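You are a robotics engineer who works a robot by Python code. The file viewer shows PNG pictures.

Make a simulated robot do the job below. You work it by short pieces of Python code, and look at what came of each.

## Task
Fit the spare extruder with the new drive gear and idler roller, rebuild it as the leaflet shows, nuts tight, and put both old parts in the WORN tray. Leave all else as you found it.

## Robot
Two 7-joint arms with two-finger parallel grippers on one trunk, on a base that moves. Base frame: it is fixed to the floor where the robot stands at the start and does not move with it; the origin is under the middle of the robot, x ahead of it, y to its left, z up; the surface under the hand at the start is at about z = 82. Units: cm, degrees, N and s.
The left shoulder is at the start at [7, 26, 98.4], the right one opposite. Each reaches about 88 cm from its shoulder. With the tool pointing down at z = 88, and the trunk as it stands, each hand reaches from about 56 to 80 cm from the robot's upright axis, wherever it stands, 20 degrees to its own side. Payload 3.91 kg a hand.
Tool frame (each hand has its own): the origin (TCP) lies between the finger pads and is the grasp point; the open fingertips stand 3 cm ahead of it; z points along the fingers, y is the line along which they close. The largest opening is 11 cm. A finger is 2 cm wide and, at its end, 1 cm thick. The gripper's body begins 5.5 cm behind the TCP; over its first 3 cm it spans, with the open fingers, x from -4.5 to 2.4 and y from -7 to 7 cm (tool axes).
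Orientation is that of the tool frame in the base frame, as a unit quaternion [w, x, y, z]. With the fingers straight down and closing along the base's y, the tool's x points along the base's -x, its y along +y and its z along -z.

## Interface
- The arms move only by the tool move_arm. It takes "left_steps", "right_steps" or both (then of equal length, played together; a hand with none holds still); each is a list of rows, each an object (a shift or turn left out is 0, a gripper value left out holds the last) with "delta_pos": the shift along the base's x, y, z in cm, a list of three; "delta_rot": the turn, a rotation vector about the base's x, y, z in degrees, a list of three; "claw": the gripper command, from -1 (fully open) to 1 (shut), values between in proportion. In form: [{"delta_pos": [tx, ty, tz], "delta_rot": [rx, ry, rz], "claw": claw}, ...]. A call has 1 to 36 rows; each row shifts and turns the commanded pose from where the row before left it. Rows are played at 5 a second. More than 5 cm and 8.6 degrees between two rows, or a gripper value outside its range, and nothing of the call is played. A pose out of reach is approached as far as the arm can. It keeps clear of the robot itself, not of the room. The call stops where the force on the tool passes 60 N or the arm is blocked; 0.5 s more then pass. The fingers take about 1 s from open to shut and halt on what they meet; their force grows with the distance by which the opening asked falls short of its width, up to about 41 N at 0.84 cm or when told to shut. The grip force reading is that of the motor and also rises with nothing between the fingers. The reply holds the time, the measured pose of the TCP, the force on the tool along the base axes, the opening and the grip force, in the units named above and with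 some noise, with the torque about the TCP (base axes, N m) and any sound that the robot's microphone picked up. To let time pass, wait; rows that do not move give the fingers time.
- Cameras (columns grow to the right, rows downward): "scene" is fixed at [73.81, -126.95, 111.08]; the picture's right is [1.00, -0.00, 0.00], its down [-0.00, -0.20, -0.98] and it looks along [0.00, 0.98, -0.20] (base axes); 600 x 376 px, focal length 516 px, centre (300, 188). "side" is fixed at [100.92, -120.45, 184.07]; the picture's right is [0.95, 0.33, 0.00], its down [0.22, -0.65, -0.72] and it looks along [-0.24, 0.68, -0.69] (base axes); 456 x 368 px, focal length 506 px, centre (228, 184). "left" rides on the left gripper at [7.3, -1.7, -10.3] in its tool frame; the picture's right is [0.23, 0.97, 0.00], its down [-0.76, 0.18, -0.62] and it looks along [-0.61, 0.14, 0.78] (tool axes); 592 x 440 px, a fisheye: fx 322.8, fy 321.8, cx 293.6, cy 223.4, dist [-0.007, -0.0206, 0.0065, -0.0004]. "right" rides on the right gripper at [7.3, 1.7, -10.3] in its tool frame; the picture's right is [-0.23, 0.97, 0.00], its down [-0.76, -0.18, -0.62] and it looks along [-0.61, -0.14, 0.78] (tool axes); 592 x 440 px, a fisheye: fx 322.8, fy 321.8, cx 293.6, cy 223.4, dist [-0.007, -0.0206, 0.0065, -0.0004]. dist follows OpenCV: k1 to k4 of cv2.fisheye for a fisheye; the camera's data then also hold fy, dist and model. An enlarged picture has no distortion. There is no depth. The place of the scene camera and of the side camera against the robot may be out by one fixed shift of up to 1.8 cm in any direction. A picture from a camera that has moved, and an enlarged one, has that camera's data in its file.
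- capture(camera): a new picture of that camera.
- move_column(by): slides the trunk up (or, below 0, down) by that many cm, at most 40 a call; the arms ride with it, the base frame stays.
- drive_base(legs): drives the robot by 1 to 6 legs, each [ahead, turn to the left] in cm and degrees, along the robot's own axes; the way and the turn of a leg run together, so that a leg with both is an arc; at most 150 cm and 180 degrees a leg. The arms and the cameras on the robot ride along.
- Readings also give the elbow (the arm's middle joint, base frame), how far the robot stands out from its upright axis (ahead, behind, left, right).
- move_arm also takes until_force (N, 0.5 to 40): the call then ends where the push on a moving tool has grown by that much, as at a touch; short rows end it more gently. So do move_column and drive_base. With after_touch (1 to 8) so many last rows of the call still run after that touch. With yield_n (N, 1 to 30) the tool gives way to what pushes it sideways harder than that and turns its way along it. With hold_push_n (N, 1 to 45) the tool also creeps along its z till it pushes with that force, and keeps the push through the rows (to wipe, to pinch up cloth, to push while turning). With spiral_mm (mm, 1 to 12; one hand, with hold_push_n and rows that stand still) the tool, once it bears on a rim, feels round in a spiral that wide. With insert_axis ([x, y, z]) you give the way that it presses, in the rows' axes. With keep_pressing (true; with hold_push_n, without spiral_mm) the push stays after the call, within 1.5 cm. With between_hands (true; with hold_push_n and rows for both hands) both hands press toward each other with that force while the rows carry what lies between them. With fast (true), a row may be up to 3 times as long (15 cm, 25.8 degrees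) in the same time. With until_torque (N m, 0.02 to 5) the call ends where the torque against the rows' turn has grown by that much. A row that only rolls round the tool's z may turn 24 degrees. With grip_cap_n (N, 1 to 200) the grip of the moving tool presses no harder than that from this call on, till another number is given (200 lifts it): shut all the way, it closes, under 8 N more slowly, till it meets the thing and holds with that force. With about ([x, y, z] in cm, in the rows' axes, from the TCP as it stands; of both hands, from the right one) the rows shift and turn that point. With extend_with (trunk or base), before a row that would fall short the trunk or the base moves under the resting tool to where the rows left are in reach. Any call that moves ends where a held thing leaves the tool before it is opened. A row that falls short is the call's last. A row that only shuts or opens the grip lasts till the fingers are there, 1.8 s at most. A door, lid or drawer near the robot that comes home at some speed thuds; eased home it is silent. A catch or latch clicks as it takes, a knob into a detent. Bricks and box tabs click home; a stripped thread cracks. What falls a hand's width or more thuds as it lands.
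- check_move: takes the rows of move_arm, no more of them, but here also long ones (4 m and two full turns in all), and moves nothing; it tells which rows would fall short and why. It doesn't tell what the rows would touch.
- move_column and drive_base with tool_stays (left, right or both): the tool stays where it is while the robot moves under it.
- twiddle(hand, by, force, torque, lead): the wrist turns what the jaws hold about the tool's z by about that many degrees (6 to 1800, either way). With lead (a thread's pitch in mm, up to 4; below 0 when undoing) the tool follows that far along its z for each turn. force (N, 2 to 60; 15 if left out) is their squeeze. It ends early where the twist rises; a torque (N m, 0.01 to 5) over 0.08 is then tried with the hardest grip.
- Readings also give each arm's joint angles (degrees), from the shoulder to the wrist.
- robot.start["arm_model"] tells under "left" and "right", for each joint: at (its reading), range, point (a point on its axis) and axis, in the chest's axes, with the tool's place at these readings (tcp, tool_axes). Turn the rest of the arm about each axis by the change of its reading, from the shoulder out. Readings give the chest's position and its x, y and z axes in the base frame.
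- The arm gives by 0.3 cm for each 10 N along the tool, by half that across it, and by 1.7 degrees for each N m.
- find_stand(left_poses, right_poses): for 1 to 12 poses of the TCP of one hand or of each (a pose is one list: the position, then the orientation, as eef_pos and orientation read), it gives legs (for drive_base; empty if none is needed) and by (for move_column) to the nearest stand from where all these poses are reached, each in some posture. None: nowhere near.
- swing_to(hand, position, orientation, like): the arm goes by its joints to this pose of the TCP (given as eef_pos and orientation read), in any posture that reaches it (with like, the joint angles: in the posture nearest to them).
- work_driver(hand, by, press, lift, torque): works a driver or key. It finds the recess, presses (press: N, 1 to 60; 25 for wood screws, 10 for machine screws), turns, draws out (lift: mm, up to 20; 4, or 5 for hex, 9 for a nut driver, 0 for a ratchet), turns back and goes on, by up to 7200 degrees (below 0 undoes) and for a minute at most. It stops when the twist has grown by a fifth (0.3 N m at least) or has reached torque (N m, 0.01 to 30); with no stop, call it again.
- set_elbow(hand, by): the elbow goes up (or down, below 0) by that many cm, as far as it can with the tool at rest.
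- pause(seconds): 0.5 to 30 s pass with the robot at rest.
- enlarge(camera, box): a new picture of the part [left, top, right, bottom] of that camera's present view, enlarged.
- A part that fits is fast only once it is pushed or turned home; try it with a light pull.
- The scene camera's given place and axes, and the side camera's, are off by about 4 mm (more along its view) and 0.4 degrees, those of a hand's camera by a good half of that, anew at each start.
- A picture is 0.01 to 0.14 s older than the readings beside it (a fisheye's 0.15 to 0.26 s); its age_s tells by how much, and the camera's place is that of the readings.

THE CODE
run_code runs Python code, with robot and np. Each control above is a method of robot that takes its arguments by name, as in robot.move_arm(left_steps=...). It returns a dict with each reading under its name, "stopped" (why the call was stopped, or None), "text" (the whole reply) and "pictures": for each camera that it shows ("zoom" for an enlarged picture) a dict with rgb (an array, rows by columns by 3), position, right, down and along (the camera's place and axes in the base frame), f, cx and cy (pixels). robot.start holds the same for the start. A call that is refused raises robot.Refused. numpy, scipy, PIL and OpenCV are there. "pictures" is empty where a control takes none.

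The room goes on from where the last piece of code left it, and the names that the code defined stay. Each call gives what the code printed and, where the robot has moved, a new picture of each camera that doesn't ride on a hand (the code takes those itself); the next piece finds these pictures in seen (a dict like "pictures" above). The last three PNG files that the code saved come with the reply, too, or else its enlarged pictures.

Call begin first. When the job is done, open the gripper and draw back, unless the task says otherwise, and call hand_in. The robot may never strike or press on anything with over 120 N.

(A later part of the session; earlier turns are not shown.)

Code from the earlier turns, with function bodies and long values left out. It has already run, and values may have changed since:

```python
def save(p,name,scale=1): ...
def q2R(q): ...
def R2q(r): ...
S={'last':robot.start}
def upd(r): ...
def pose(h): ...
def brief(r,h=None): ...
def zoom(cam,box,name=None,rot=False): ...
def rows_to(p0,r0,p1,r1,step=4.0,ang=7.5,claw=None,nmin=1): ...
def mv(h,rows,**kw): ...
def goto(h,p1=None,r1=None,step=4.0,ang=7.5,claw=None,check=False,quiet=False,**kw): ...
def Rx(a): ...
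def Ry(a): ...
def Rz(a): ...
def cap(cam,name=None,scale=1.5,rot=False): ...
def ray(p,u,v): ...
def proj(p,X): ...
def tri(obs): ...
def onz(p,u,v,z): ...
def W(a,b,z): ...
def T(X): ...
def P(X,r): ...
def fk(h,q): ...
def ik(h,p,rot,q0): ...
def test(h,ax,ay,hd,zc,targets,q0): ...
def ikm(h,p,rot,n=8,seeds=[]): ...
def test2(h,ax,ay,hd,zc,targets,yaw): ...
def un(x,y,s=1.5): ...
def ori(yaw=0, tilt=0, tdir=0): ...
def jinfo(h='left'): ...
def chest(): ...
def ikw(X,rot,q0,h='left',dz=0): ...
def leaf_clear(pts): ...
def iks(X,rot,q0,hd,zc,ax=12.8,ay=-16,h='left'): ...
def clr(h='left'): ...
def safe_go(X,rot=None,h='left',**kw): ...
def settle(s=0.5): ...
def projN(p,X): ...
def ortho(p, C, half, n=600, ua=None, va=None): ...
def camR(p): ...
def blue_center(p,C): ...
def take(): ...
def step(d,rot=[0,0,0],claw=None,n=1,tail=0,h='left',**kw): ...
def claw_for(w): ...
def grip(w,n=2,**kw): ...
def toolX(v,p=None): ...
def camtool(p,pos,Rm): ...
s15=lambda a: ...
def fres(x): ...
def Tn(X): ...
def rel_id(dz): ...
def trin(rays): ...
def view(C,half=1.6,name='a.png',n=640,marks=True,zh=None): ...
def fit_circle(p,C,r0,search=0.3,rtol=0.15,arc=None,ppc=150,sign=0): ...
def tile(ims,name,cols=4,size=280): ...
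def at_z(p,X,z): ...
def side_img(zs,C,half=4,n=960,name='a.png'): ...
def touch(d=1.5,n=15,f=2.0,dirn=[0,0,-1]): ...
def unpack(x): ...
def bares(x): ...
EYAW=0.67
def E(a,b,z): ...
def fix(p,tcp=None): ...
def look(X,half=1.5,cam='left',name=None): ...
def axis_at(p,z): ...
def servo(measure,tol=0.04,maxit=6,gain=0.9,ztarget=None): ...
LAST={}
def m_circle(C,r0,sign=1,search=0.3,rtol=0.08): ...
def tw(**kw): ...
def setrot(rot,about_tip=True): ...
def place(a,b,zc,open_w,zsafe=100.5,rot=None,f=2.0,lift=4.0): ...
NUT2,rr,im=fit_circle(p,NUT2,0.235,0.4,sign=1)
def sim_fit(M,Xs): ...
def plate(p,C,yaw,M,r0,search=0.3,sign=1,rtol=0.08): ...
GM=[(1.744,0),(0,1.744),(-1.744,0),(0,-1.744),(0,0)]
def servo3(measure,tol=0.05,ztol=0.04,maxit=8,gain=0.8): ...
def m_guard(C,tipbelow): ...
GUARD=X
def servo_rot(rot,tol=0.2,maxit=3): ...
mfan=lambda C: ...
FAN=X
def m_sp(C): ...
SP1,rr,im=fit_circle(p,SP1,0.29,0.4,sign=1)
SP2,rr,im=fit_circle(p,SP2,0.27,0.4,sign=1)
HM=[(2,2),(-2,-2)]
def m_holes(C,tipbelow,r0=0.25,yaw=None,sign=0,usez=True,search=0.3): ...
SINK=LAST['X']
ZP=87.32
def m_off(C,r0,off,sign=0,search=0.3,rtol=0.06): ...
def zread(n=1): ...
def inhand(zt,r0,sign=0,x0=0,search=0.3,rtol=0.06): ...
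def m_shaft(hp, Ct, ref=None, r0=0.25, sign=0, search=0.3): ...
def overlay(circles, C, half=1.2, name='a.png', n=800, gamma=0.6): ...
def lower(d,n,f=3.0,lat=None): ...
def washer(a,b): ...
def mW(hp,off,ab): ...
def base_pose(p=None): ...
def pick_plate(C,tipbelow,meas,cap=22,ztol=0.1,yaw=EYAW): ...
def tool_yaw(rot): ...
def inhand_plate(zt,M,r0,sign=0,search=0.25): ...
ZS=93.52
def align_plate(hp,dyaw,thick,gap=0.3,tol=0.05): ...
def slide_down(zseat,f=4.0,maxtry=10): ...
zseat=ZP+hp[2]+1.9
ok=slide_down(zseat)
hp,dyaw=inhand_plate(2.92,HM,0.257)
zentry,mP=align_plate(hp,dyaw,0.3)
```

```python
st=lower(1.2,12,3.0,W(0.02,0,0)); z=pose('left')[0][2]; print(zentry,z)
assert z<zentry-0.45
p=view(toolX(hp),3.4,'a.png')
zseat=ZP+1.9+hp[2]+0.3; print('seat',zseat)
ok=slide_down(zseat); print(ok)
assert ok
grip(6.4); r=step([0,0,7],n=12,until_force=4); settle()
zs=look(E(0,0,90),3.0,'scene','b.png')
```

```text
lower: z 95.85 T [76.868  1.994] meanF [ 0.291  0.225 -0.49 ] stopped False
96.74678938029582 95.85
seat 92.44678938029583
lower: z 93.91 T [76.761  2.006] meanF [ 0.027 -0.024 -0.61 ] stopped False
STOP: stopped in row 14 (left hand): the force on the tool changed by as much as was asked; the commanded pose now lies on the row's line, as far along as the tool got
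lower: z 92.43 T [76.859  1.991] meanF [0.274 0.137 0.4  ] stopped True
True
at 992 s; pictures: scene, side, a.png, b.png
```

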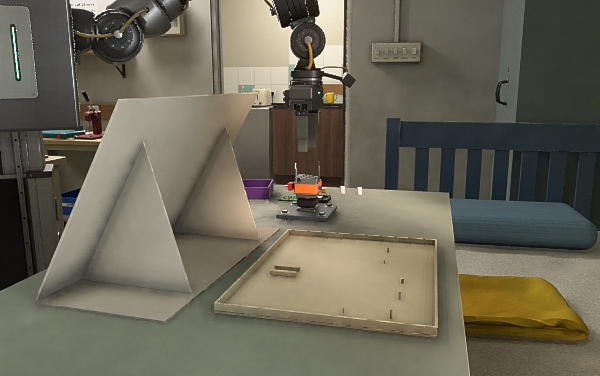

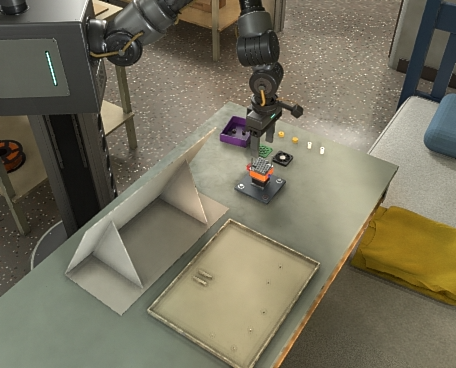

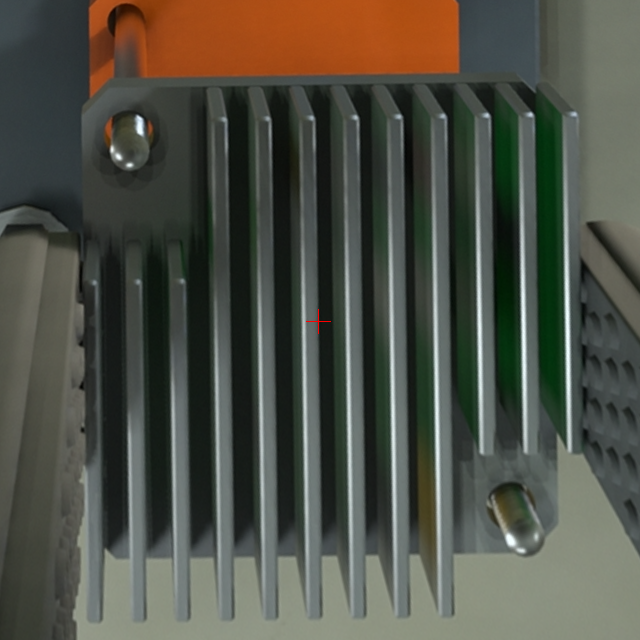

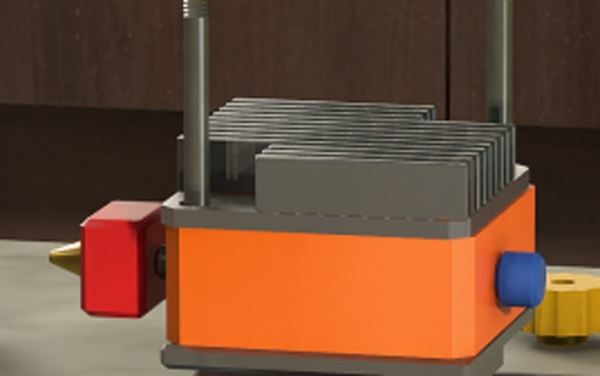

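```python
def pick_round(C,ztcp,r0,openw,cap,wrange,yaw=EYAW,sign=0):
    t,_=pose('left')
    if t[2]<98.5: safe_go(np.r_[t[:2],99])
    safe_go(np.r_[C[:2],99],ori(yaw)); grip(openw)
    safe_go(C+[0,0,5.0],ori(yaw))
    servo(m_circle(C,r0,sign=sign,search=0.4,rtol=0.03),tol=0.1); i1=LAST['im']
    r=step([0,0,ztcp+0.1-pose('left')[0][2]],n=8,until_force=3); assert not r['stopped']
    print('rot',servo_rot(ori(yaw),tol=0.15))
    e=servo(m_circle(C,r0,sign=sign,search=0.3,rtol=0.03),tol=0.055,ztarget=ztcp,gain=0.8); i2=LAST['im']; brief(S['last'],'left')
    assert np.linalg.norm(e)<0.2
    z0=zread(); r=mv('left',[{'claw':1.0},{},{}],grip_cap_n=cap); r=settle(); brief(r,'left'); zf=0.5*(z0+zread())
    assert wrange[0]<r['left_width']<wrange[1]
    r=step([0,0,4.0],n=8); settle(); HZ=zf-C[2]
    hp,rr=inhand(HZ,r0,x0=0,search=0.12,rtol=0.03,sign=sign); print('in hand',hp,rr); tile([i1,i2,LAST['im']],'a.png',3,260)
    return hp
def align_round(hp,ab,thick,gap=0.3,tol=0.05,yaw=EYAW):
    zentry=ZS+hp[2]+thick; rot=ori(yaw)
    t,_=pose('left'); zt=max(zentry+2.5,t[2])
    safe_go(np.r_[t[:2],zt]); safe_go(E(ab[0],ab[1],zt)-rot.apply([hp[0],0,0]),rot)
    def m():
        X,ang,X0,p=base_pose(); t,r_=p['tcp']; cc=complex(*ab)*np.exp(1j*np.radians(ang))
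        LAST['note']='k %.4f yaw %.2f'%(LAST['k'],ang)
        return X+W(cc.real,cc.imag,ZS-83.18+gap)-(t+r_.apply(hp+[0,0,thick]))
    settle(); e=m(); step(np.r_[e[:2],0]); servo_rot(rot); settle(); e=m()
    r=step(e+[0,0,0.1],n=8,until_force=3); assert not r['stopped']
    print('rot',servo_rot(rot,tol=0.18))
    e=servo3(m,tol=tol,ztol=0.15,gain=0.75)
    return zentry,m
SP2[2]=83.8
hp=pick_round(SP2,86.1,0.295,2.6,18,(1.0,1.25))
overlay([(hp,0.295),(hp+[0,0,0.05],0.6),(hp+[0,0,1.75],0.6)],toolX(hp+[0,0,0.6]),name='c.png',n=560,gamma=1)
assert abs(hp[1])<0.06
zentry,mP=align_round(hp,(2,2),1.8); brief(S['last'],'left')
zs=look(E(0,0,93.5),3.0,'scene','b.png')
```

```text
T [84.28 25.36 99.06] F [0.1, -1.1, 0.2] w 6.41 j [9, 123, -76, 80, -28, 41, -48] elb [63.0, 17.0, 137.0] clr 31.8 cz 119.37 None
T [84.8  26.12 88.83] F [-0.1, 0.1, 0.3] w 2.59 j [11, 111, -81, 75, -23, 34, -48] elb [65.0, 18.0, 130.0] clr 29.5 cz 119.37 None
   err [-0.296 -0.3    0.   ]
   err [ 0.005 -0.118  0.   ]
   err [ 0.017 -0.104  0.   ]
   err [-0.025 -0.002  0.   ]
rot [-0.029 -0.227  0.075]
   err [-0.109 -0.049 -0.08 ]
   err [-0.004 -0.122 -0.17 ]
   err [0.094 0.047 0.07 ]
   err [-0.036  0.025  0.05 ]
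left pos [88.38, 2.64, 86.05] q [0.0, 0.992, -0.129, 0.002] F [0.5, 0.0, -0.3] T [0.04, 0.0, -0.03] w 2.59 gf 0.1 | stop None t 1009.3
left pos [88.43, 2.68, 85.97] q [0.0, 0.992, -0.129, 0.002] F [0.7, 0.7, 0.9] T [-0.01, 0.0, -0.02] w 1.07 gf 17.0 | stop None t 1011.5
in hand [-0.042 -0.002  2.205] 0.28281366279069764
T [ 84.74  25.82 100.08] F [-0.7, -0.9, -0.5] w 1.07 j [8, 124, -76, 80, -27, 42, -49] elb [63.0, 16.0, 138.0] clr 31.9 cz 119.36 None
T [ 79.04   4.16 100.16] F [0.3, 0.1, 0.6] w 1.07 j [3, 130, -47, 114, -37, 22, -21] elb [62.0, 12.0, 142.0] clr 19.0 cz 119.49 None
rot [-0.128 -0.099  0.075]
   err [ 0.054 -0.032 -0.064] k 1.0031 yaw 0.95
   err [ 0.043 -0.032 -0.099] k 1.0021 yaw 0.93
   err [ 0.036 -0.029  0.05 ] k 1.0038 yaw 0.94
left pos [77.08, -17.01, 97.86] q [-0.001, 0.992, -0.128, -0.001] F [-0.4, 0.1, 0.4] T [0.03, 0.0, 0.0] w 1.07 gf 16.8 | stop None t 1025.6
at 1026 s; pictures: scene, side, a.png, c.png, b.png
```

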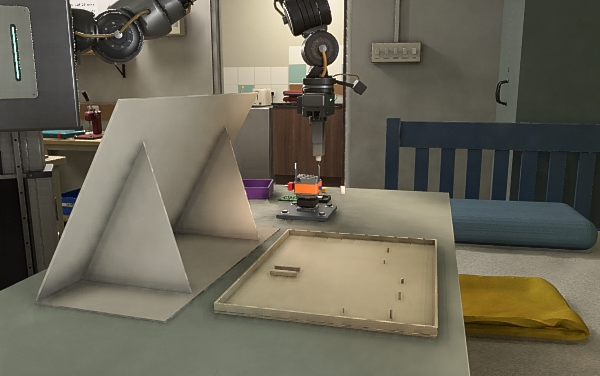

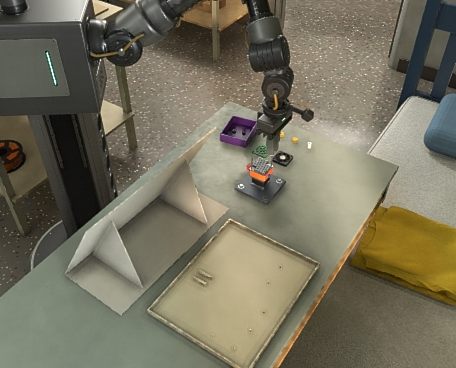

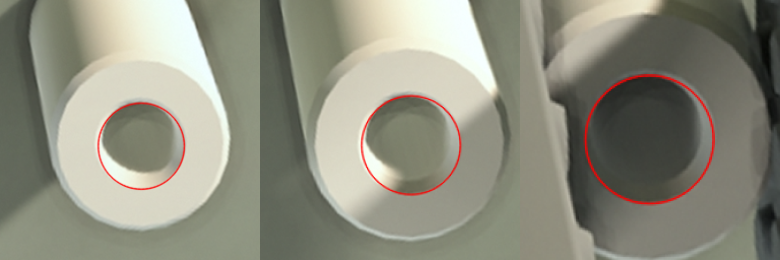

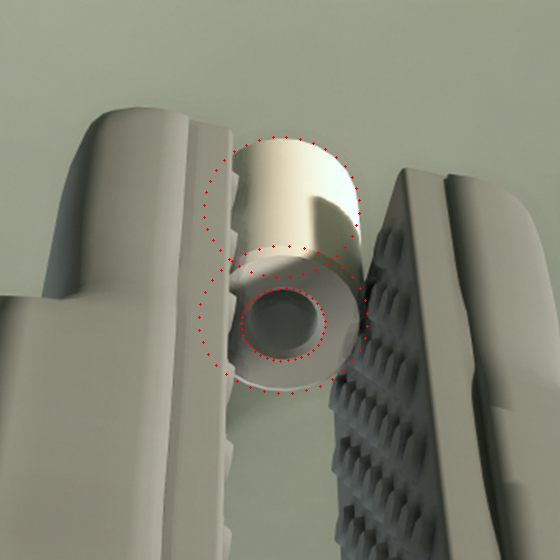

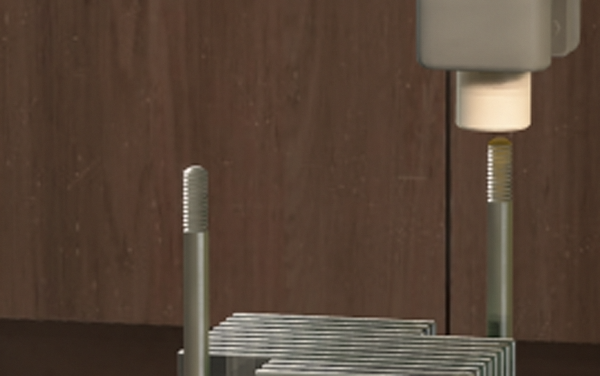

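```python
step(W(0.07,0,0)); settle()
st=lower(1.2,12,3.0); z=pose('left')[0][2]; print(zentry,z)
zs=look(E(0,0,93.5),3.0,'scene','a.png')
assert z<zentry-0.4
zseat=ZP+2.2+hp[2]+1.8; print('seat',zseat)
ok=slide_down(zseat); print(ok)
assert ok
grip(2.4); r=step([0,0,6],n=12,until_force=4); settle()
zs=look(E(0,0,91),3.0,'scene','b.png')
```

```text
lower: z 96.71 T [78.933  3.959] meanF [0.159 0.178 0.15 ] stopped False
97.52506338375322 96.71
seat 93.52506338375322
lower: z 94.7 T [79.194  3.916] meanF [-1.765  0.274 -0.38 ] stopped False
STOP: stopped in row 10 (left hand): the force on the tool changed by as much as was asked; the commanded pose now lies on the row's line, as far along as the tool got
lower: z 93.64 T [79.029  3.985] meanF [-0.022 -0.224  0.28 ] stopped True
True
at 1041 s; pictures: scene, side, a.png, b.png
```

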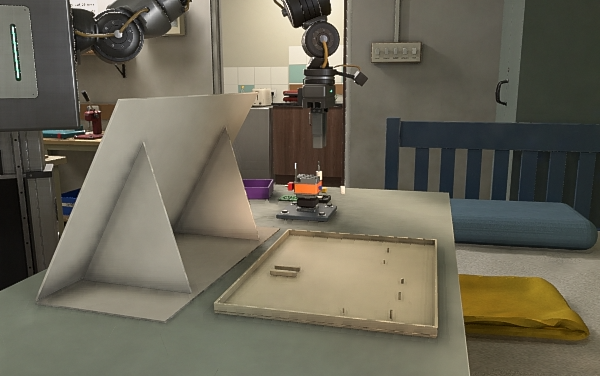

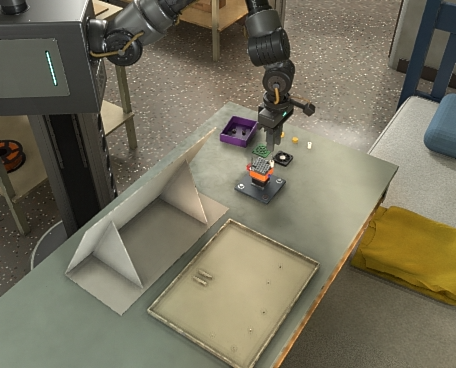

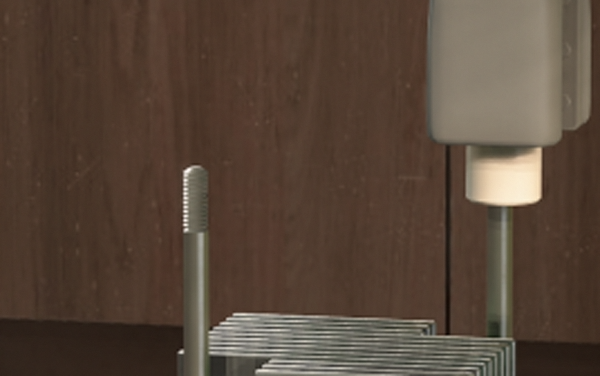

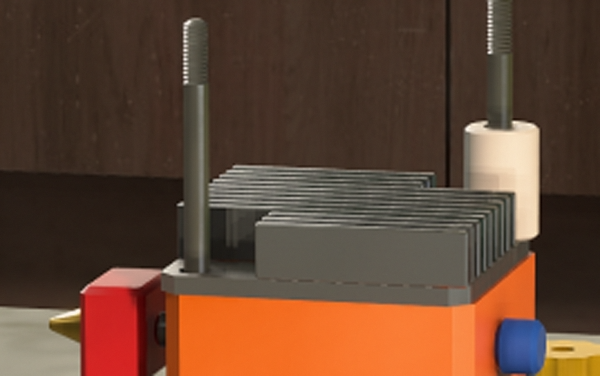

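```python
SP1[2]=83.8
hp=pick_round(SP1,86.1,0.295,2.6,18,(1.0,1.25))
assert abs(hp[1])<0.06
zentry,mP=align_round(hp,(-2,-2),1.8); brief(S['last'],'left'); jinfo()
zs=look(E(0,0,93.5),3.0,'scene','b.png')
```

```text
T [80.33 25.77 98.73] F [0.2, -0.3, 0.2] w 2.4 j [15, 127, -82, 90, -26, 36, -49] elb [60.0, 18.0, 139.0] clr 33.0 cz 119.62 None
T [80.27 26.37 88.84] F [-0.1, 0.5, -1.1] w 2.55 j [19, 116, -90, 86, -22, 28, -48] elb [63.0, 20.0, 133.0] clr 31.2 cz 119.62 None
   err [-0.071 -0.323  0.   ]
   err [-0.096 -0.02   0.   ]
rot [-0.058 -0.454  0.188]
   err [ 0.006  0.249 -0.02 ]
   err [0.077 0.056 0.12 ]
   err [-0.084  0.002 -0.09 ]
   err [ 0.025 -0.063 -0.08 ]
   err [-0.002  0.025 -0.08 ]
left pos [84.15, 4.02, 86.18] q [0.0, 0.992, -0.13, 0.001] F [-0.4, -0.2, -0.3] T [-0.02, -0.02, 0.04] w 2.55 gf 0.0 | stop None t 1055.5
left pos [84.13, 3.88, 86.04] q [0.001, 0.992, -0.126, 0.001] F [-0.1, 0.1, 0.0] T [0.0, 0.0, 0.02] w 1.08 gf 16.7 | stop None t 1057.8
in hand [0.028 0.011 2.293] 0.28281366279069764
T [ 80.35  26.09 100.06] F [-0.4, -0.4, -0.3] w 1.08 j [14, 128, -82, 89, -26, 37, -48] elb [60.0, 18.0, 140.0] clr 33.2 cz 119.61 None
T [74.63  0.24 99.71] F [1.0, 0.8, -0.3] w 1.08 j [1, 132, -42, 125, -36, 16, -11] elb [62.0, 12.0, 144.0] clr 14.3 cz 119.48 None
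rot [ 0.128  0.099 -0.153]
   err [-0.098  0.151 -0.3  ] k 1.0000 yaw 0.78
   err [ 0.013  0.084 -0.079] k 1.0038 yaw 0.77
   err [ 0.027 -0.022  0.038] k 1.0015 yaw 0.77
left pos [72.26, -19.8, 97.95] q [0.001, 0.992, -0.126, 0.001] F [0.8, 0.3, 0.5] T [-0.01, 0.02, 0.02] w 1.08 gf 16.9 | stop None t 1070.5
  joints [-0.2, 129.6, -41.9, 124.7, -35.9, 13.1, -11.4] elbowT [ 63.1   11.64 141.73] chest z 119.52 TCP T [74.92 -0.03 97.95]
at 1071 s; pictures: scene, side, a.png, b.png
```

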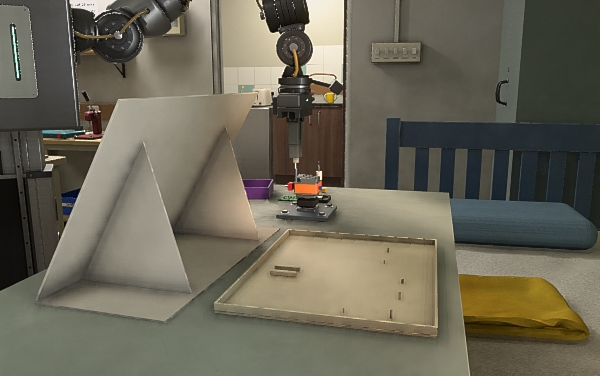

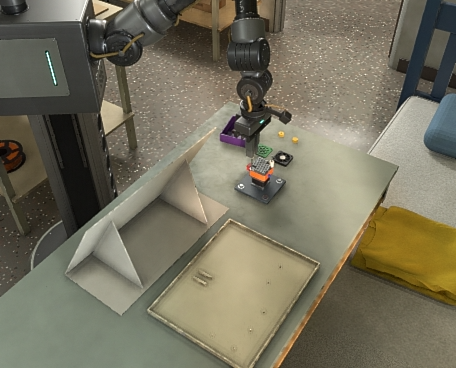

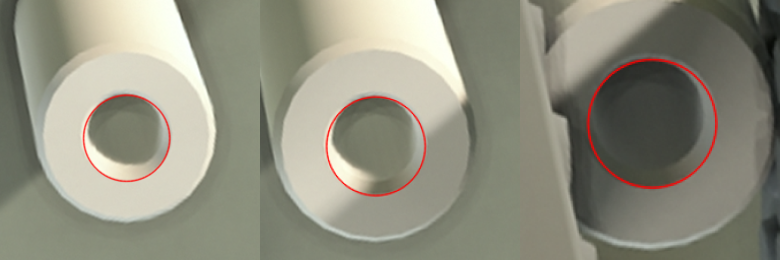

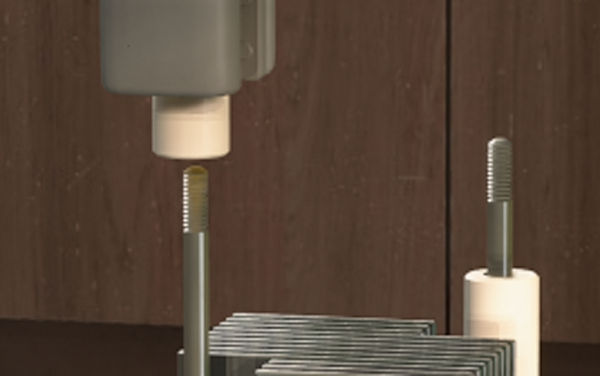

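```python
st=lower(1.2,12,3.0,W(0.04,0,0)); z=pose('left')[0][2]; print(zentry,z)
assert z<zentry-0.4
zseat=ZP+2.2+hp[2]+1.8; print('seat',zseat)
ok=slide_down(zseat); print(ok)
assert ok
grip(2.4); r=step([0,0,6],n=12,until_force=4); settle()
zs=look(E(0,0,91),3.0,'scene','b.png')
```

```text
STOP: stopped in row 12 (left hand): the force on the tool changed by as much as was asked; the commanded pose now lies on the row's line, as far along as the tool got
lower: z 96.89 T [74.831  0.006] meanF [1.172 0.113 0.57 ] stopped True
97.61307606288199 96.89
seat 93.61307606288199
lower: z 94.93 T [74.766 -0.022] meanF [ 3.296 -1.286  1.02 ] stopped False
STOP: stopped in row 11 (left hand): the force on the tool changed by as much as was asked; the commanded pose now lies on the row's line, as far along as the tool got
lower: z 93.64 T [74.78  -0.112] meanF [0.145 0.04  0.27 ] stopped True
True
at 1086 s; pictures: scene, side, b.png
```

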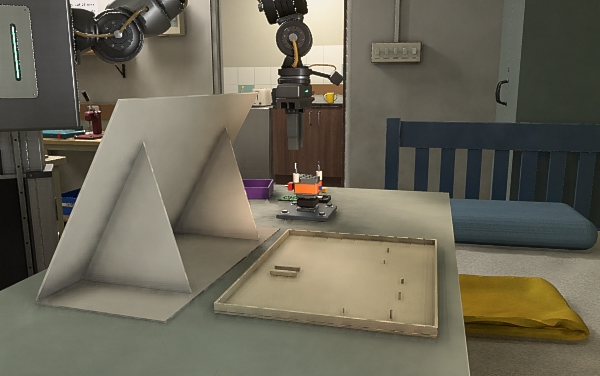

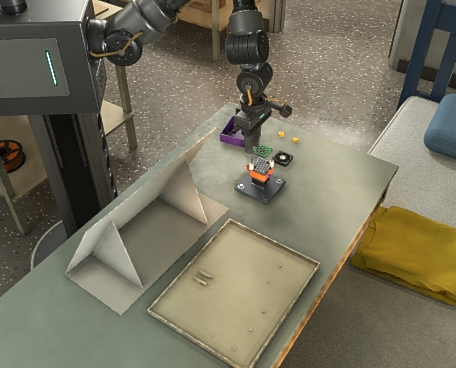

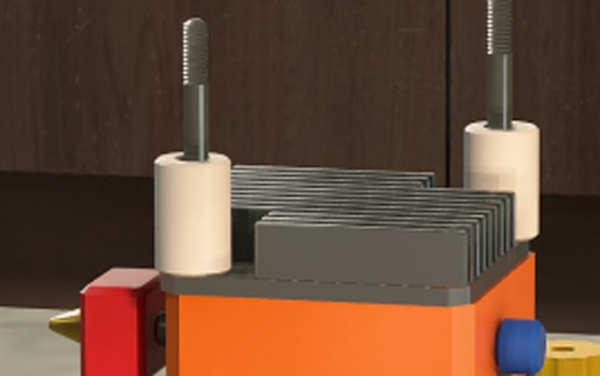

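```python
FAN[2]=83.0
pick_plate(FAN,0.72,lambda C,tb:m_holes(C,tb,r0=0.257,search=0.25),ztol=0.1,cap=18)
hp,dyaw=inhand_plate(2.28,HM,0.257,search=0.18); print(hp,dyaw,LAST['k']); ims=list(LAST['ims'])
hh,rr=inhand(hp[2],0.8,sign=-1,x0=hp[0],search=0.15,rtol=0.02); print('hub',hh,rr); tile(ims+[LAST['im']],'a.png',3,250)
assert abs(hp[1])<0.06 and abs(dyaw)<0.8 and abs(hp[2]-2.28)<0.2 and abs(hh[0]-hp[0])<0.06
zentry,mP=align_plate(hp,dyaw,1.0); brief(S['last'],'left')
zs=look(E(0,0,93.5),3.0,'scene','b.png')
```

```text
T [76.38 15.92 99.01] F [0.3, 0.5, -0.7] w 2.37 j [15, 132, -72, 111, -31, 23, -37] elb [58.0, 17.0, 142.0] clr 27.5 cz 119.52 None
T [76.14 15.96 87.97] F [-0.8, 0.9, 0.1] w 6.36 j [16, 118, -79, 107, -26, 12, -37] elb [63.0, 19.0, 134.0] clr 25.6 cz 119.52 None
[ 0.068  0.098 -2.784] X [76.239 16.05  82.933] yaw 0.72 k 0.9957 r [0.255 0.255]
rot [ 0.128  0.099 -0.106]
   err [-0.088 -0.032 -0.16 ] X [76.229 16.049 82.898] yaw 0.72 k 0.9922 r [0.258 0.255]
   err [0.035 0.014 0.009] X [76.166 16.054 82.867] yaw 0.75 k 0.9897 r [0.258 0.251]
left pos [77.66, -4.61, 85.08] q [0.001, 0.992, -0.126, 0.001] F [-0.1, 0.2, -0.6] T [-0.01, 0.0, -0.01] w 6.36 gf 0.1 | stop None t 1098.8
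left pos [77.73, -4.69, 85.08] q [0.001, 0.992, -0.126, 0.001] F [0.0, -0.3, 0.0] T [0.06, 0.02, 0.01] w 4.88 gf 16.0 | stop None t 1101.0
[0.023 0.013 2.206] -0.13357729831067322 1.0057503378382429
hub [0.024 0.012 2.206] 0.7973652694610779
T [75.93 16.02 98.89] F [-0.1, -0.1, -0.4] w 4.88 j [15, 132, -72, 111, -30, 23, -37] elb [58.0, 17.0, 142.0] clr 27.6 cz 119.52 None
T [77.03  2.16 99.2 ] F [-0.4, 0.0, 0.0] w 4.88 j [2, 130, -44, 119, -37, 18, -16] elb [62.0, 12.0, 142.0] clr 16.3 cz 119.51 None
rot [-0.227  0.029 -0.133]
   err [-0.096  0.071 -0.166] yaw err 0.04 k 1.0020
   err [ 0.003  0.018 -0.134] yaw err 0.02 k 1.0003
left pos [74.61, -18.31, 97.16] q [0.002, 0.992, -0.126, 0.0] F [0.4, -0.2, -0.9] T [0.02, 0.0, 0.01] w 4.88 gf 15.8 | stop None t 1116.6
at 1117 s; pictures: scene, side, a.png, b.png
```

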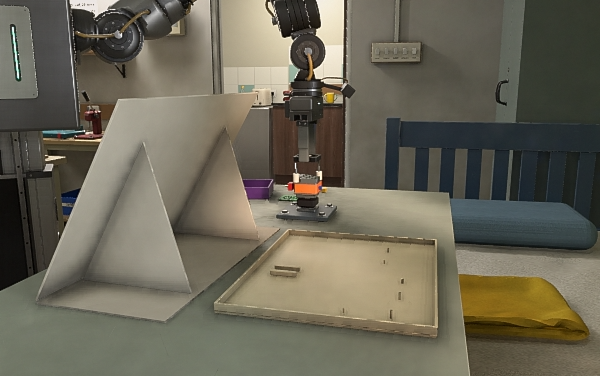

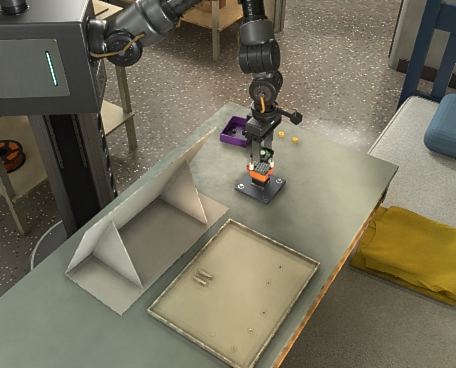

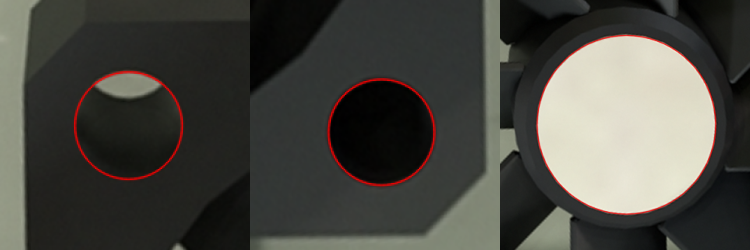

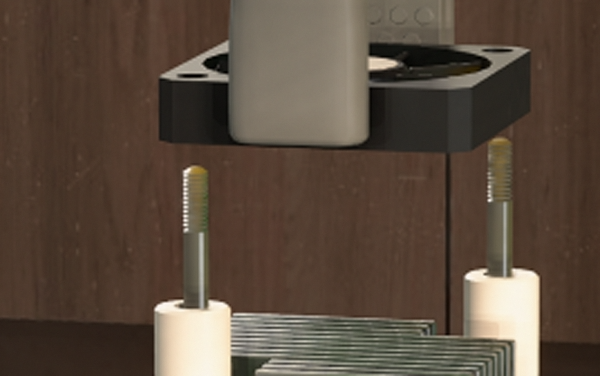

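```python
st=lower(1.3,13,3.0,W(0.04,0,0)); z=pose('left')[0][2]; print(zentry,z)
assert z<zentry-0.4
zseat=ZP+4.0+hp[2]+1.0; print('seat',zseat)
ok=slide_down(zseat); print(ok)
assert ok
grip(6.4); r=step([0,0,5],n=10,until_force=4); settle()
zs=look(E(0,0,92),3.0,'scene','b.png'); p=view(E(0,0,92.32),3.6,'a.png')
```

```text
lower: z 95.99 T [76.943  2.212] meanF [-0.281  0.307 -0.14 ] stopped False
96.72607483198561 95.99
seat 94.52607483198561
STOP: stopped in row 11 (left hand): the force on the tool changed by as much as was asked; the commanded pose now lies on the row's line, as far along as the tool got
lower: z 94.58 T [76.735  1.989] meanF [0.163 0.2   0.55 ] stopped True
True
at 1127 s; pictures: scene, side, b.png, a.png
```

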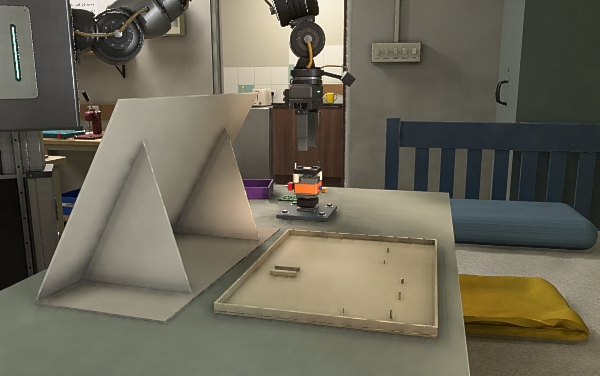

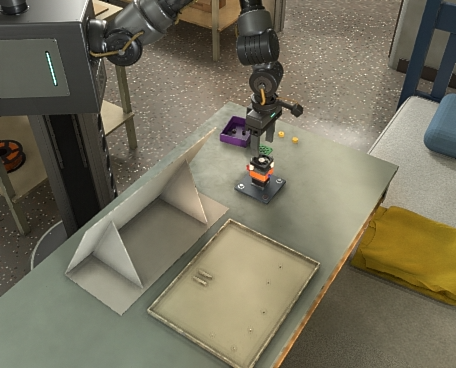

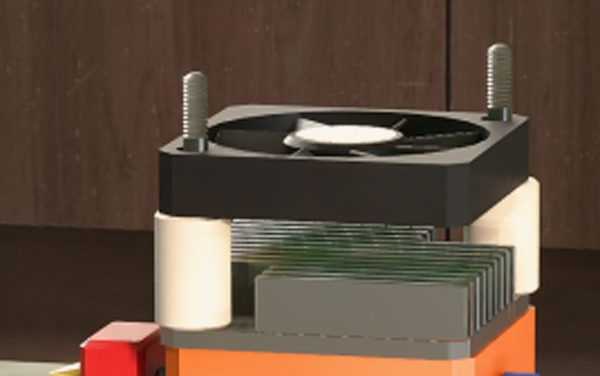

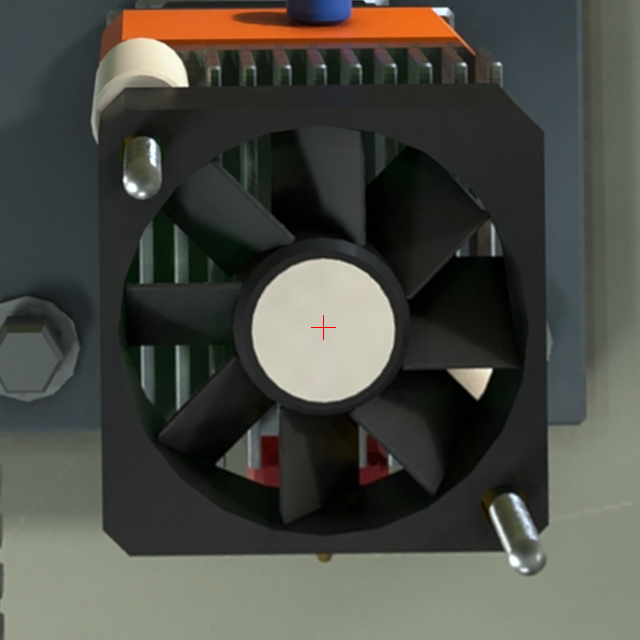

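```python
def m_guard2(C,tipbelow):
    def m():
        p=look(C,3.2); X,ang,res=plate(p,C,1.2,GM,0.36,search=0.35); t,rot=p['tcp']
        LAST['note']='X %s yaw %.2f res %.3f'%(Tn(X),ang,res); LAST['X']=X; LAST['ang']=ang
        return X-[0,0,tipbelow]-(t+rot.apply([0,0,3]))
    return m
pick_plate(GUARD,0.3,m_guard2,ztol=0.045,cap=18,yaw=1.2)
hp,dyaw=inhand_plate(2.7,HM,0.245,search=0.2); print(hp,dyaw,LAST['k']); ims=list(LAST['ims'])
hp2,dyaw2=inhand_plate(2.7,GM,0.36,sign=0,search=0.2); print(hp2,dyaw2,LAST['k'],LAST['res']); tile(ims+LAST['ims'][:2],'a.png',4,220)
assert abs(hp[1])<0.06 and abs(dyaw)<0.8 and abs(hp[2]-2.7)<0.2 and abs(hp2[0]-hp[0])<0.08
zentry,mP=align_plate(hp,dyaw,0.4); brief(S['last'],'left')
zs=look(E(0,0,93.5),3.0,'scene','b.png')
```

```text
T [68.78 16.08 98.88] F [0.6, 0.5, -0.1] w 6.41 j [21, 138, -80, 124, -29, 16, -37] elb [54.0, 18.0, 144.0] clr 27.4 cz 119.49 None
T [68.83 16.12 87.32] F [0.4, -0.6, 0.2] w 6.41 j [24, 122, -91, 120, -24, 2, -38] elb [60.0, 21.0, 135.0] clr 25.8 cz 119.49 None
[ 0.145 -0.018 -2.171] X [68.989 16.092 82.457] yaw 1.03 res 0.001
rot [ 0.128  0.099 -0.261]
   err [-0.04  -0.026 -0.28 ] X [69.03  16.17  82.319] yaw 1.07 res 0.001
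   err [-0.01  -0.017  0.011] X [68.972 16.196 82.37 ] yaw 1.09 res 0.001
left pos [70.83, -2.59, 85.07] q [-0.004, 0.992, -0.126, -0.003] F [0.4, 0.5, -0.9] T [0.01, -0.04, 0.0] w 6.41 gf 0.0 | stop None t 1141.5
left pos [70.84, -2.6, 85.05] q [-0.003, 0.992, -0.125, -0.003] F [-1.3, -0.3, 0.4] T [0.01, 0.0, -0.02] w 4.92 gf 16.5 | stop None t 1143.7
[-0.06   0.008  2.716] 0.2449035931153587 0.9988107817112069
[-0.031  0.001  2.665] 0.2771697029477782 1.0026571037015324 [0.002 0.001 0.001 0.001 0.002]
T [68.77 16.2  99.23] F [-0.2, -0.2, -0.3] w 4.92 j [21, 139, -79, 124, -30, 16, -37] elb [53.0, 18.0, 144.0] clr 27.3 cz 119.49 None
T [76.99  1.93 98.97] F [0.3, -0.3, -0.3] w 4.92 j [4, 129, -44, 120, -39, 18, -17] elb [62.0, 13.0, 142.0] clr 16.2 cz 119.43 None
rot [-0.114  0.015  0.057]
   err [-0.097 -0.02  -0.132] yaw err 0.09 k 1.0003
   err [-0.003  0.    -0.113] yaw err 0.09 k 1.0010
left pos [74.83, -18.46, 97.08] q [-0.001, 0.992, -0.13, 0.0] F [-0.3, 0.3, 0.2] T [0.0, -0.01, -0.01] w 4.92 gf 16.2 | stop None t 1158.2
at 1158 s; pictures: scene, side, a.png, b.png
```

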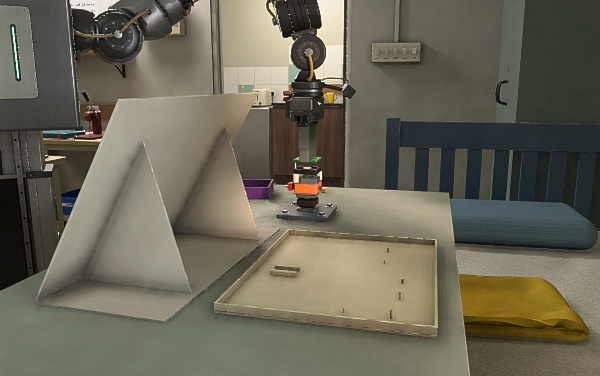

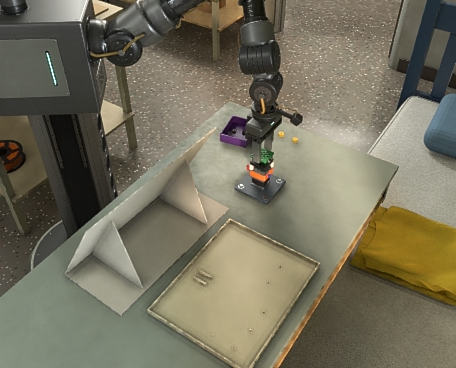

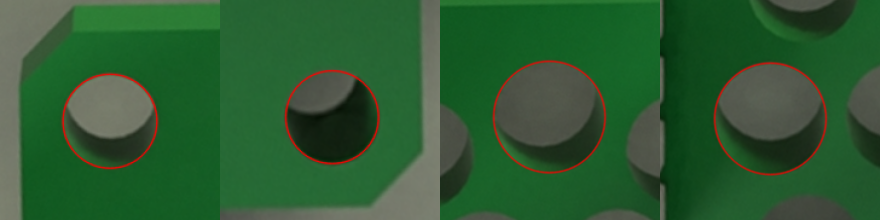

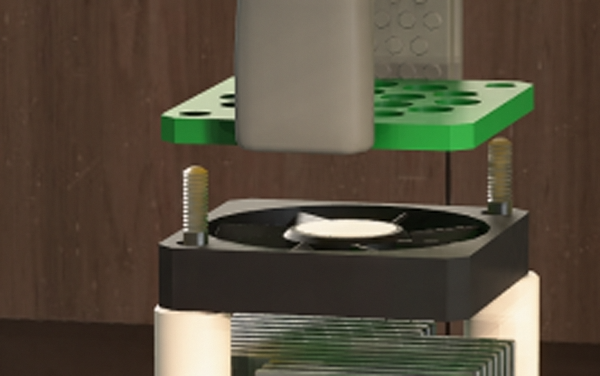

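```python
st=lower(1.1,11,3.0); z=pose('left')[0][2]; print(zentry,z)
assert z<zentry-0.35
zseat=ZP+5.0+hp[2]+0.4; print('seat',zseat)
ok=slide_down(zseat,f=3.0); print(ok)
assert ok
grip(6.4); r=step([0,0,4.5],n=10,until_force=4); settle()
zs=look(E(0,0,92),3.0,'scene','b.png'); p=view(E(0,0,92.72),3.6,'a.png')
```

```text
lower: z 95.85 T [76.953  2.1  ] meanF [ 0.359 -0.099 -0.1  ] stopped False
96.63631545991244 95.85
seat 95.43631545991244
STOP: stopped in row 6 (left hand): the force on the tool changed by as much as was asked; the commanded pose now lies on the row's line, as far along as the tool got
lower: z 95.57 T [76.855  1.928] meanF [0.1   0.204 0.14 ] stopped True
True
at 1167 s; pictures: scene, side, b.png, a.png
```

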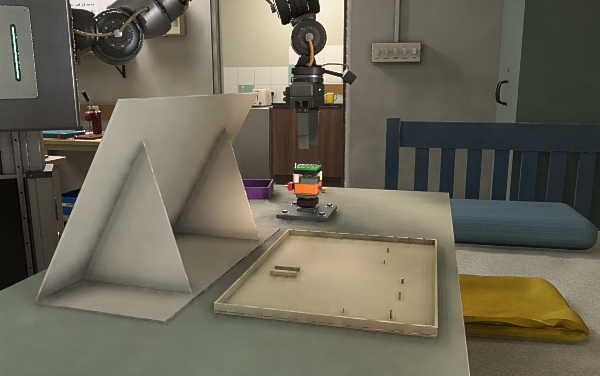

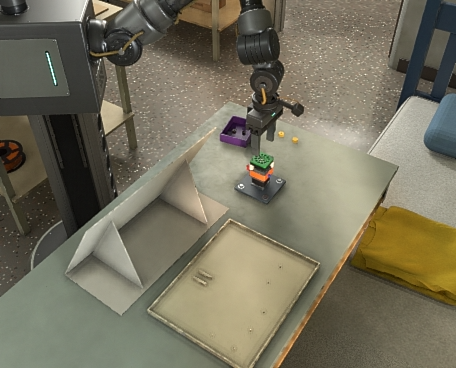

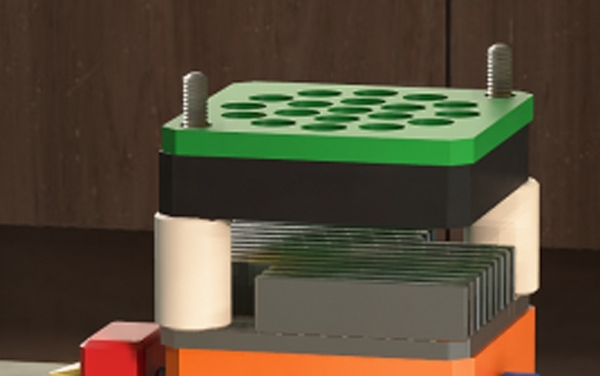

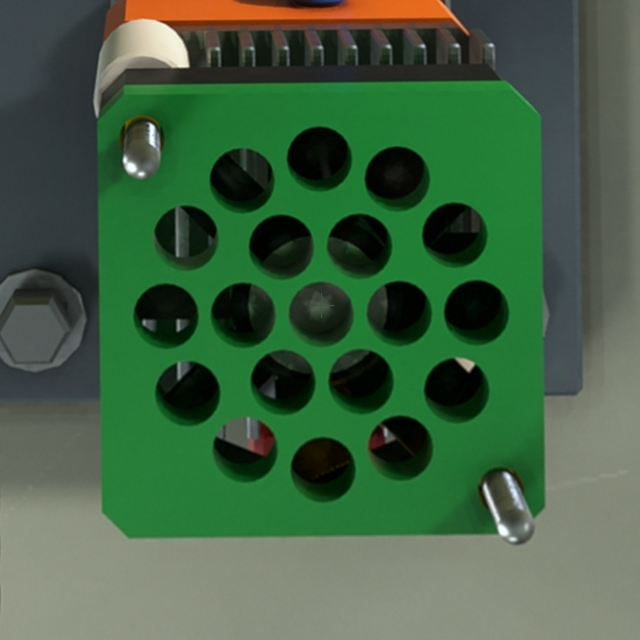

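```python
NUT2[2]=83.2
hp=pick_round(NUT2,85.42,0.233,3.0,20,(1.6,1.85),sign=1)
overlay([(hp,0.233),(hp,0.9),(hp+[0,0,0.9],0.9)],toolX(hp+[0,0,0.4]),half=1.5,name='c.png',n=560,gamma=1)
assert abs(hp[1])<0.06
zentry,mP=align_round(hp,(2,2),1.2,tol=0.045); brief(S['last'],'left')
zs=look(E(0,0,93.5),3.0,'scene','b.png')
```

```text
T [74.94 26.01 99.  ] F [0.5, -0.7, 0.1] w 6.43 j [22, 132, -88, 100, -28, 30, -50] elb [56.0, 20.0, 141.0] clr 33.6 cz 119.44 None
T [75.07 26.07 88.31] F [0.1, -0.6, -0.1] w 3.03 j [28, 120, -98, 96, -22, 20, -49] elb [60.0, 22.0, 134.0] clr 32.6 cz 119.54 None
   err [-0.018 -0.138  0.   ]
   err [-0.019 -0.025  0.   ]
rot [ 0.07  -0.356 -0.153]
   err [ 0.122  0.052 -0.26 ]
   err [-0.007  0.017  0.19 ]
   err [-0.077 -0.007 -0.09 ]
   err [-0.005  0.024 -0.13 ]
   err [-0.139 -0.024  0.02 ]
   err [-0.    -0.071  0.12 ]
   err [ 0.07   0.054 -0.02 ]
left pos [79.23, 5.2, 85.44] q [0.001, 0.992, -0.126, 0.001] F [-0.4, -0.3, 0.6] T [-0.03, 0.0, 0.01] w 3.03 gf 0.0 | stop None t 1186.3
left pos [79.25, 5.12, 85.48] q [0.001, 0.992, -0.13, 0.002] F [-1.2, -0.1, -0.3] T [0.0, 0.02, 0.03] w 1.67 gf 19.6 | stop None t 1188.4
in hand [ 0.066 -0.003  2.28 ] 0.2360755921052632
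T [74.98 25.88 99.65] F [-0.2, -0.7, 0.2] w 1.67 j [21, 133, -87, 100, -27, 31, -50] elb [56.0, 20.0, 141.0] clr 33.7 cz 119.54 None
T [78.73  4.29 99.27] F [0.3, 0.0, -0.5] w 1.67 j [5, 128, -47, 115, -39, 20, -21] elb [62.0, 13.0, 141.0] clr 18.5 cz 119.54 None
rot [-0.044 -0.341  0.302]
   err [-0.072  0.042 -0.105] k 1.0016 yaw 0.91
   err [-0.063  0.028 -0.137] k 1.0003 yaw 0.78
   err [-0.048 -0.047  0.044] k 1.0016 yaw 0.91
   err [-0.017 -0.046  0.047] k 1.0033 yaw 0.81
   err [-0.008 -0.038  0.096] k 1.0051 yaw 0.92
left pos [76.87, -16.92, 97.33] q [-0.001, 0.992, -0.125, 0.0] F [-0.3, -0.2, -0.2] T [-0.03, 0.02, 0.01] w 1.67 gf 19.3 | stop None t 1207.6
at 1208 s; pictures: scene, side, a.png, c.png, b.png
```

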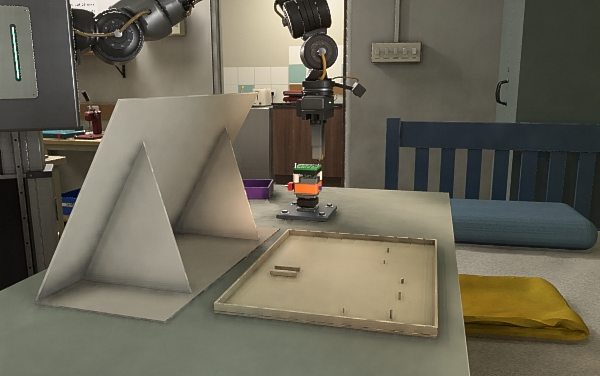

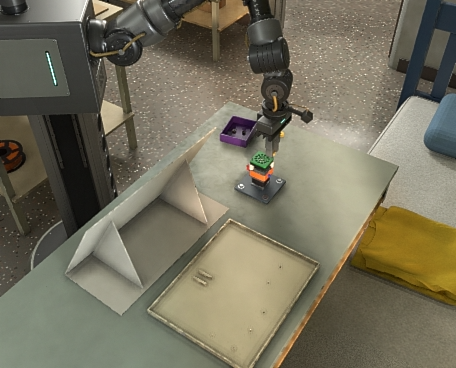

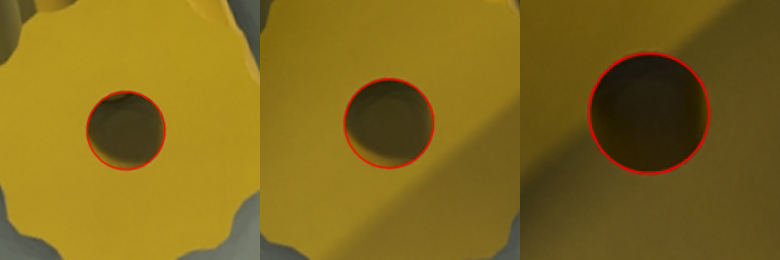

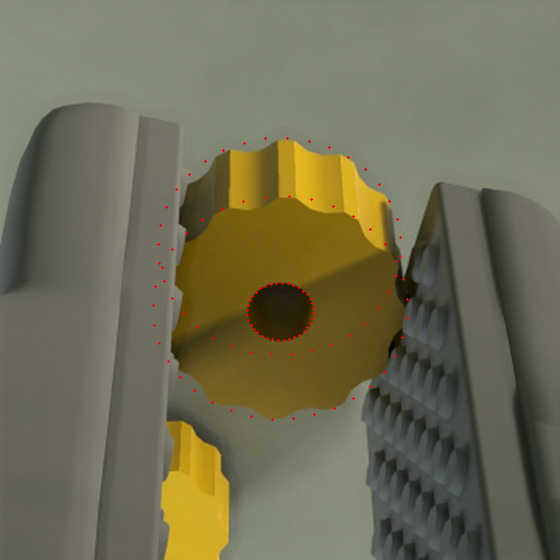

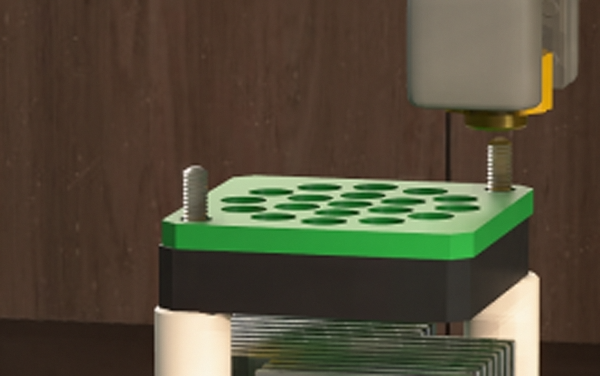

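```python
print('entry',zentry,'thread start about',92.72+0.3+1.2+hp[2])
st=lower(1.2,14,3.0,W(0.05,0,0))
zs=look(E(0,0,93.5),3.0,'scene','b.png')
```

```text
entry 96.9999583676335 thread start about 96.4999583676335
STOP: stopped in row 8 (left hand): the force on the tool changed by as much as was asked; the commanded pose now lies on the row's line, as far along as the tool got
lower: z 96.98 T [78.665  4.03 ] meanF [0.395 0.336 0.39 ] stopped True
at 1210 s; pictures: scene, side, b.png
```

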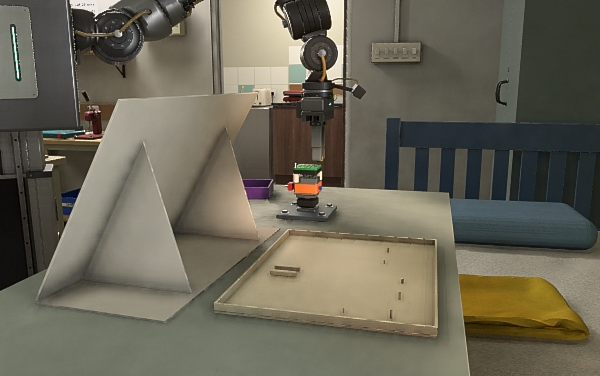

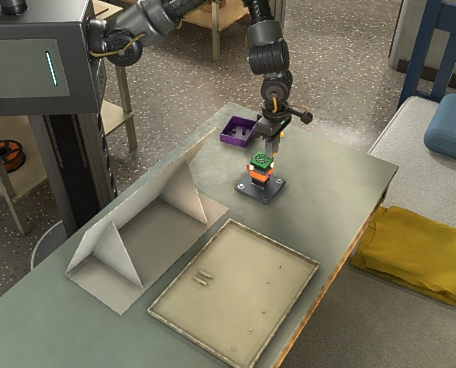

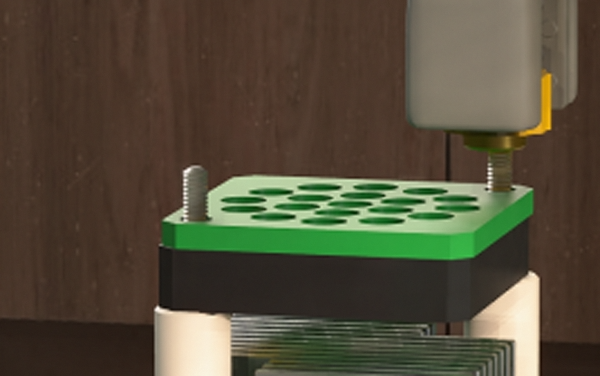

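```python
step(W(0.09,0,0.05)); settle(); print(Tn(mP()))
st=lower(1.0,12,4.0)
print(Tn(mP()))
zs=look(E(0,0,93.5),3.0,'scene','b.png')
```

```text
[-0.11  -0.042  0.255]
STOP: stopped in row 8 (left hand): the force on the tool changed by as much as was asked; the commanded pose now lies on the row's line, as far along as the tool got
lower: z 96.43 T [78.88   4.152] meanF [0.407 1.583 0.38 ] stopped True
[-0.075  0.005  0.865]
at 1214 s; pictures: scene, side, b.png
```

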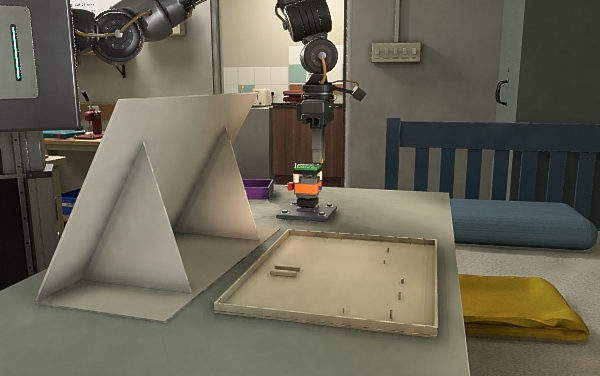

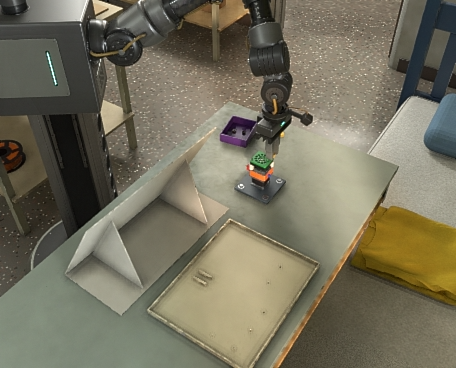

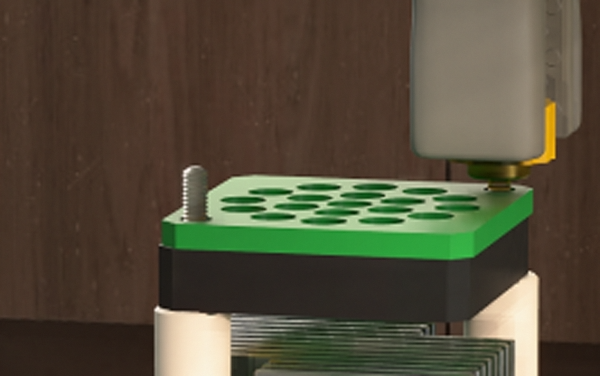

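```python
grip(2.9); settle(); setrot(ori(90)); servo_rot(ori(90))
NBz=E(2,2,94.2)
e=servo(m_circle(NBz,0.235),tol=0.05,ztarget=96.45,gain=0.8)
mv('left',[{}],grip_cap_n=200)
r=tw(by=360,force=12,torque=0.08,lead=0.7); settle(); jinfo(); print(tool_yaw(pose('left')[1]))
zs=look(E(0,0,93.5),3.0,'scene','b.png')
```

```text
err [ 0.084 -0.018  0.   ]
   err [-0.021 -0.011  0.16 ]
   err [-0.064  0.09  -0.09 ]
   err [ 0.033  0.023 -0.13 ]
   err [ 0.039  0.011 -0.02 ]
fingers rolled: 360.0 | strokes: 3 | stopped None
left pos [77.15, -16.96, 96.45] q [0.001, -0.604, 0.797, 0.0] F [0.2, 0.0, 0.5] T [0.02, -0.01, 0.02] w 2.79 gf 0.0 | stop None t 1244.3
  joints [1.4, 125.8, -47.1, 114.3, -36.6, 17.1, -111.8] elbowT [ 63.7   13.24 139.91] chest z 119.4 TCP T [78.89  4.01 96.45]
-90.38719652749953
at 1245 s; pictures: scene, side, b.png
```

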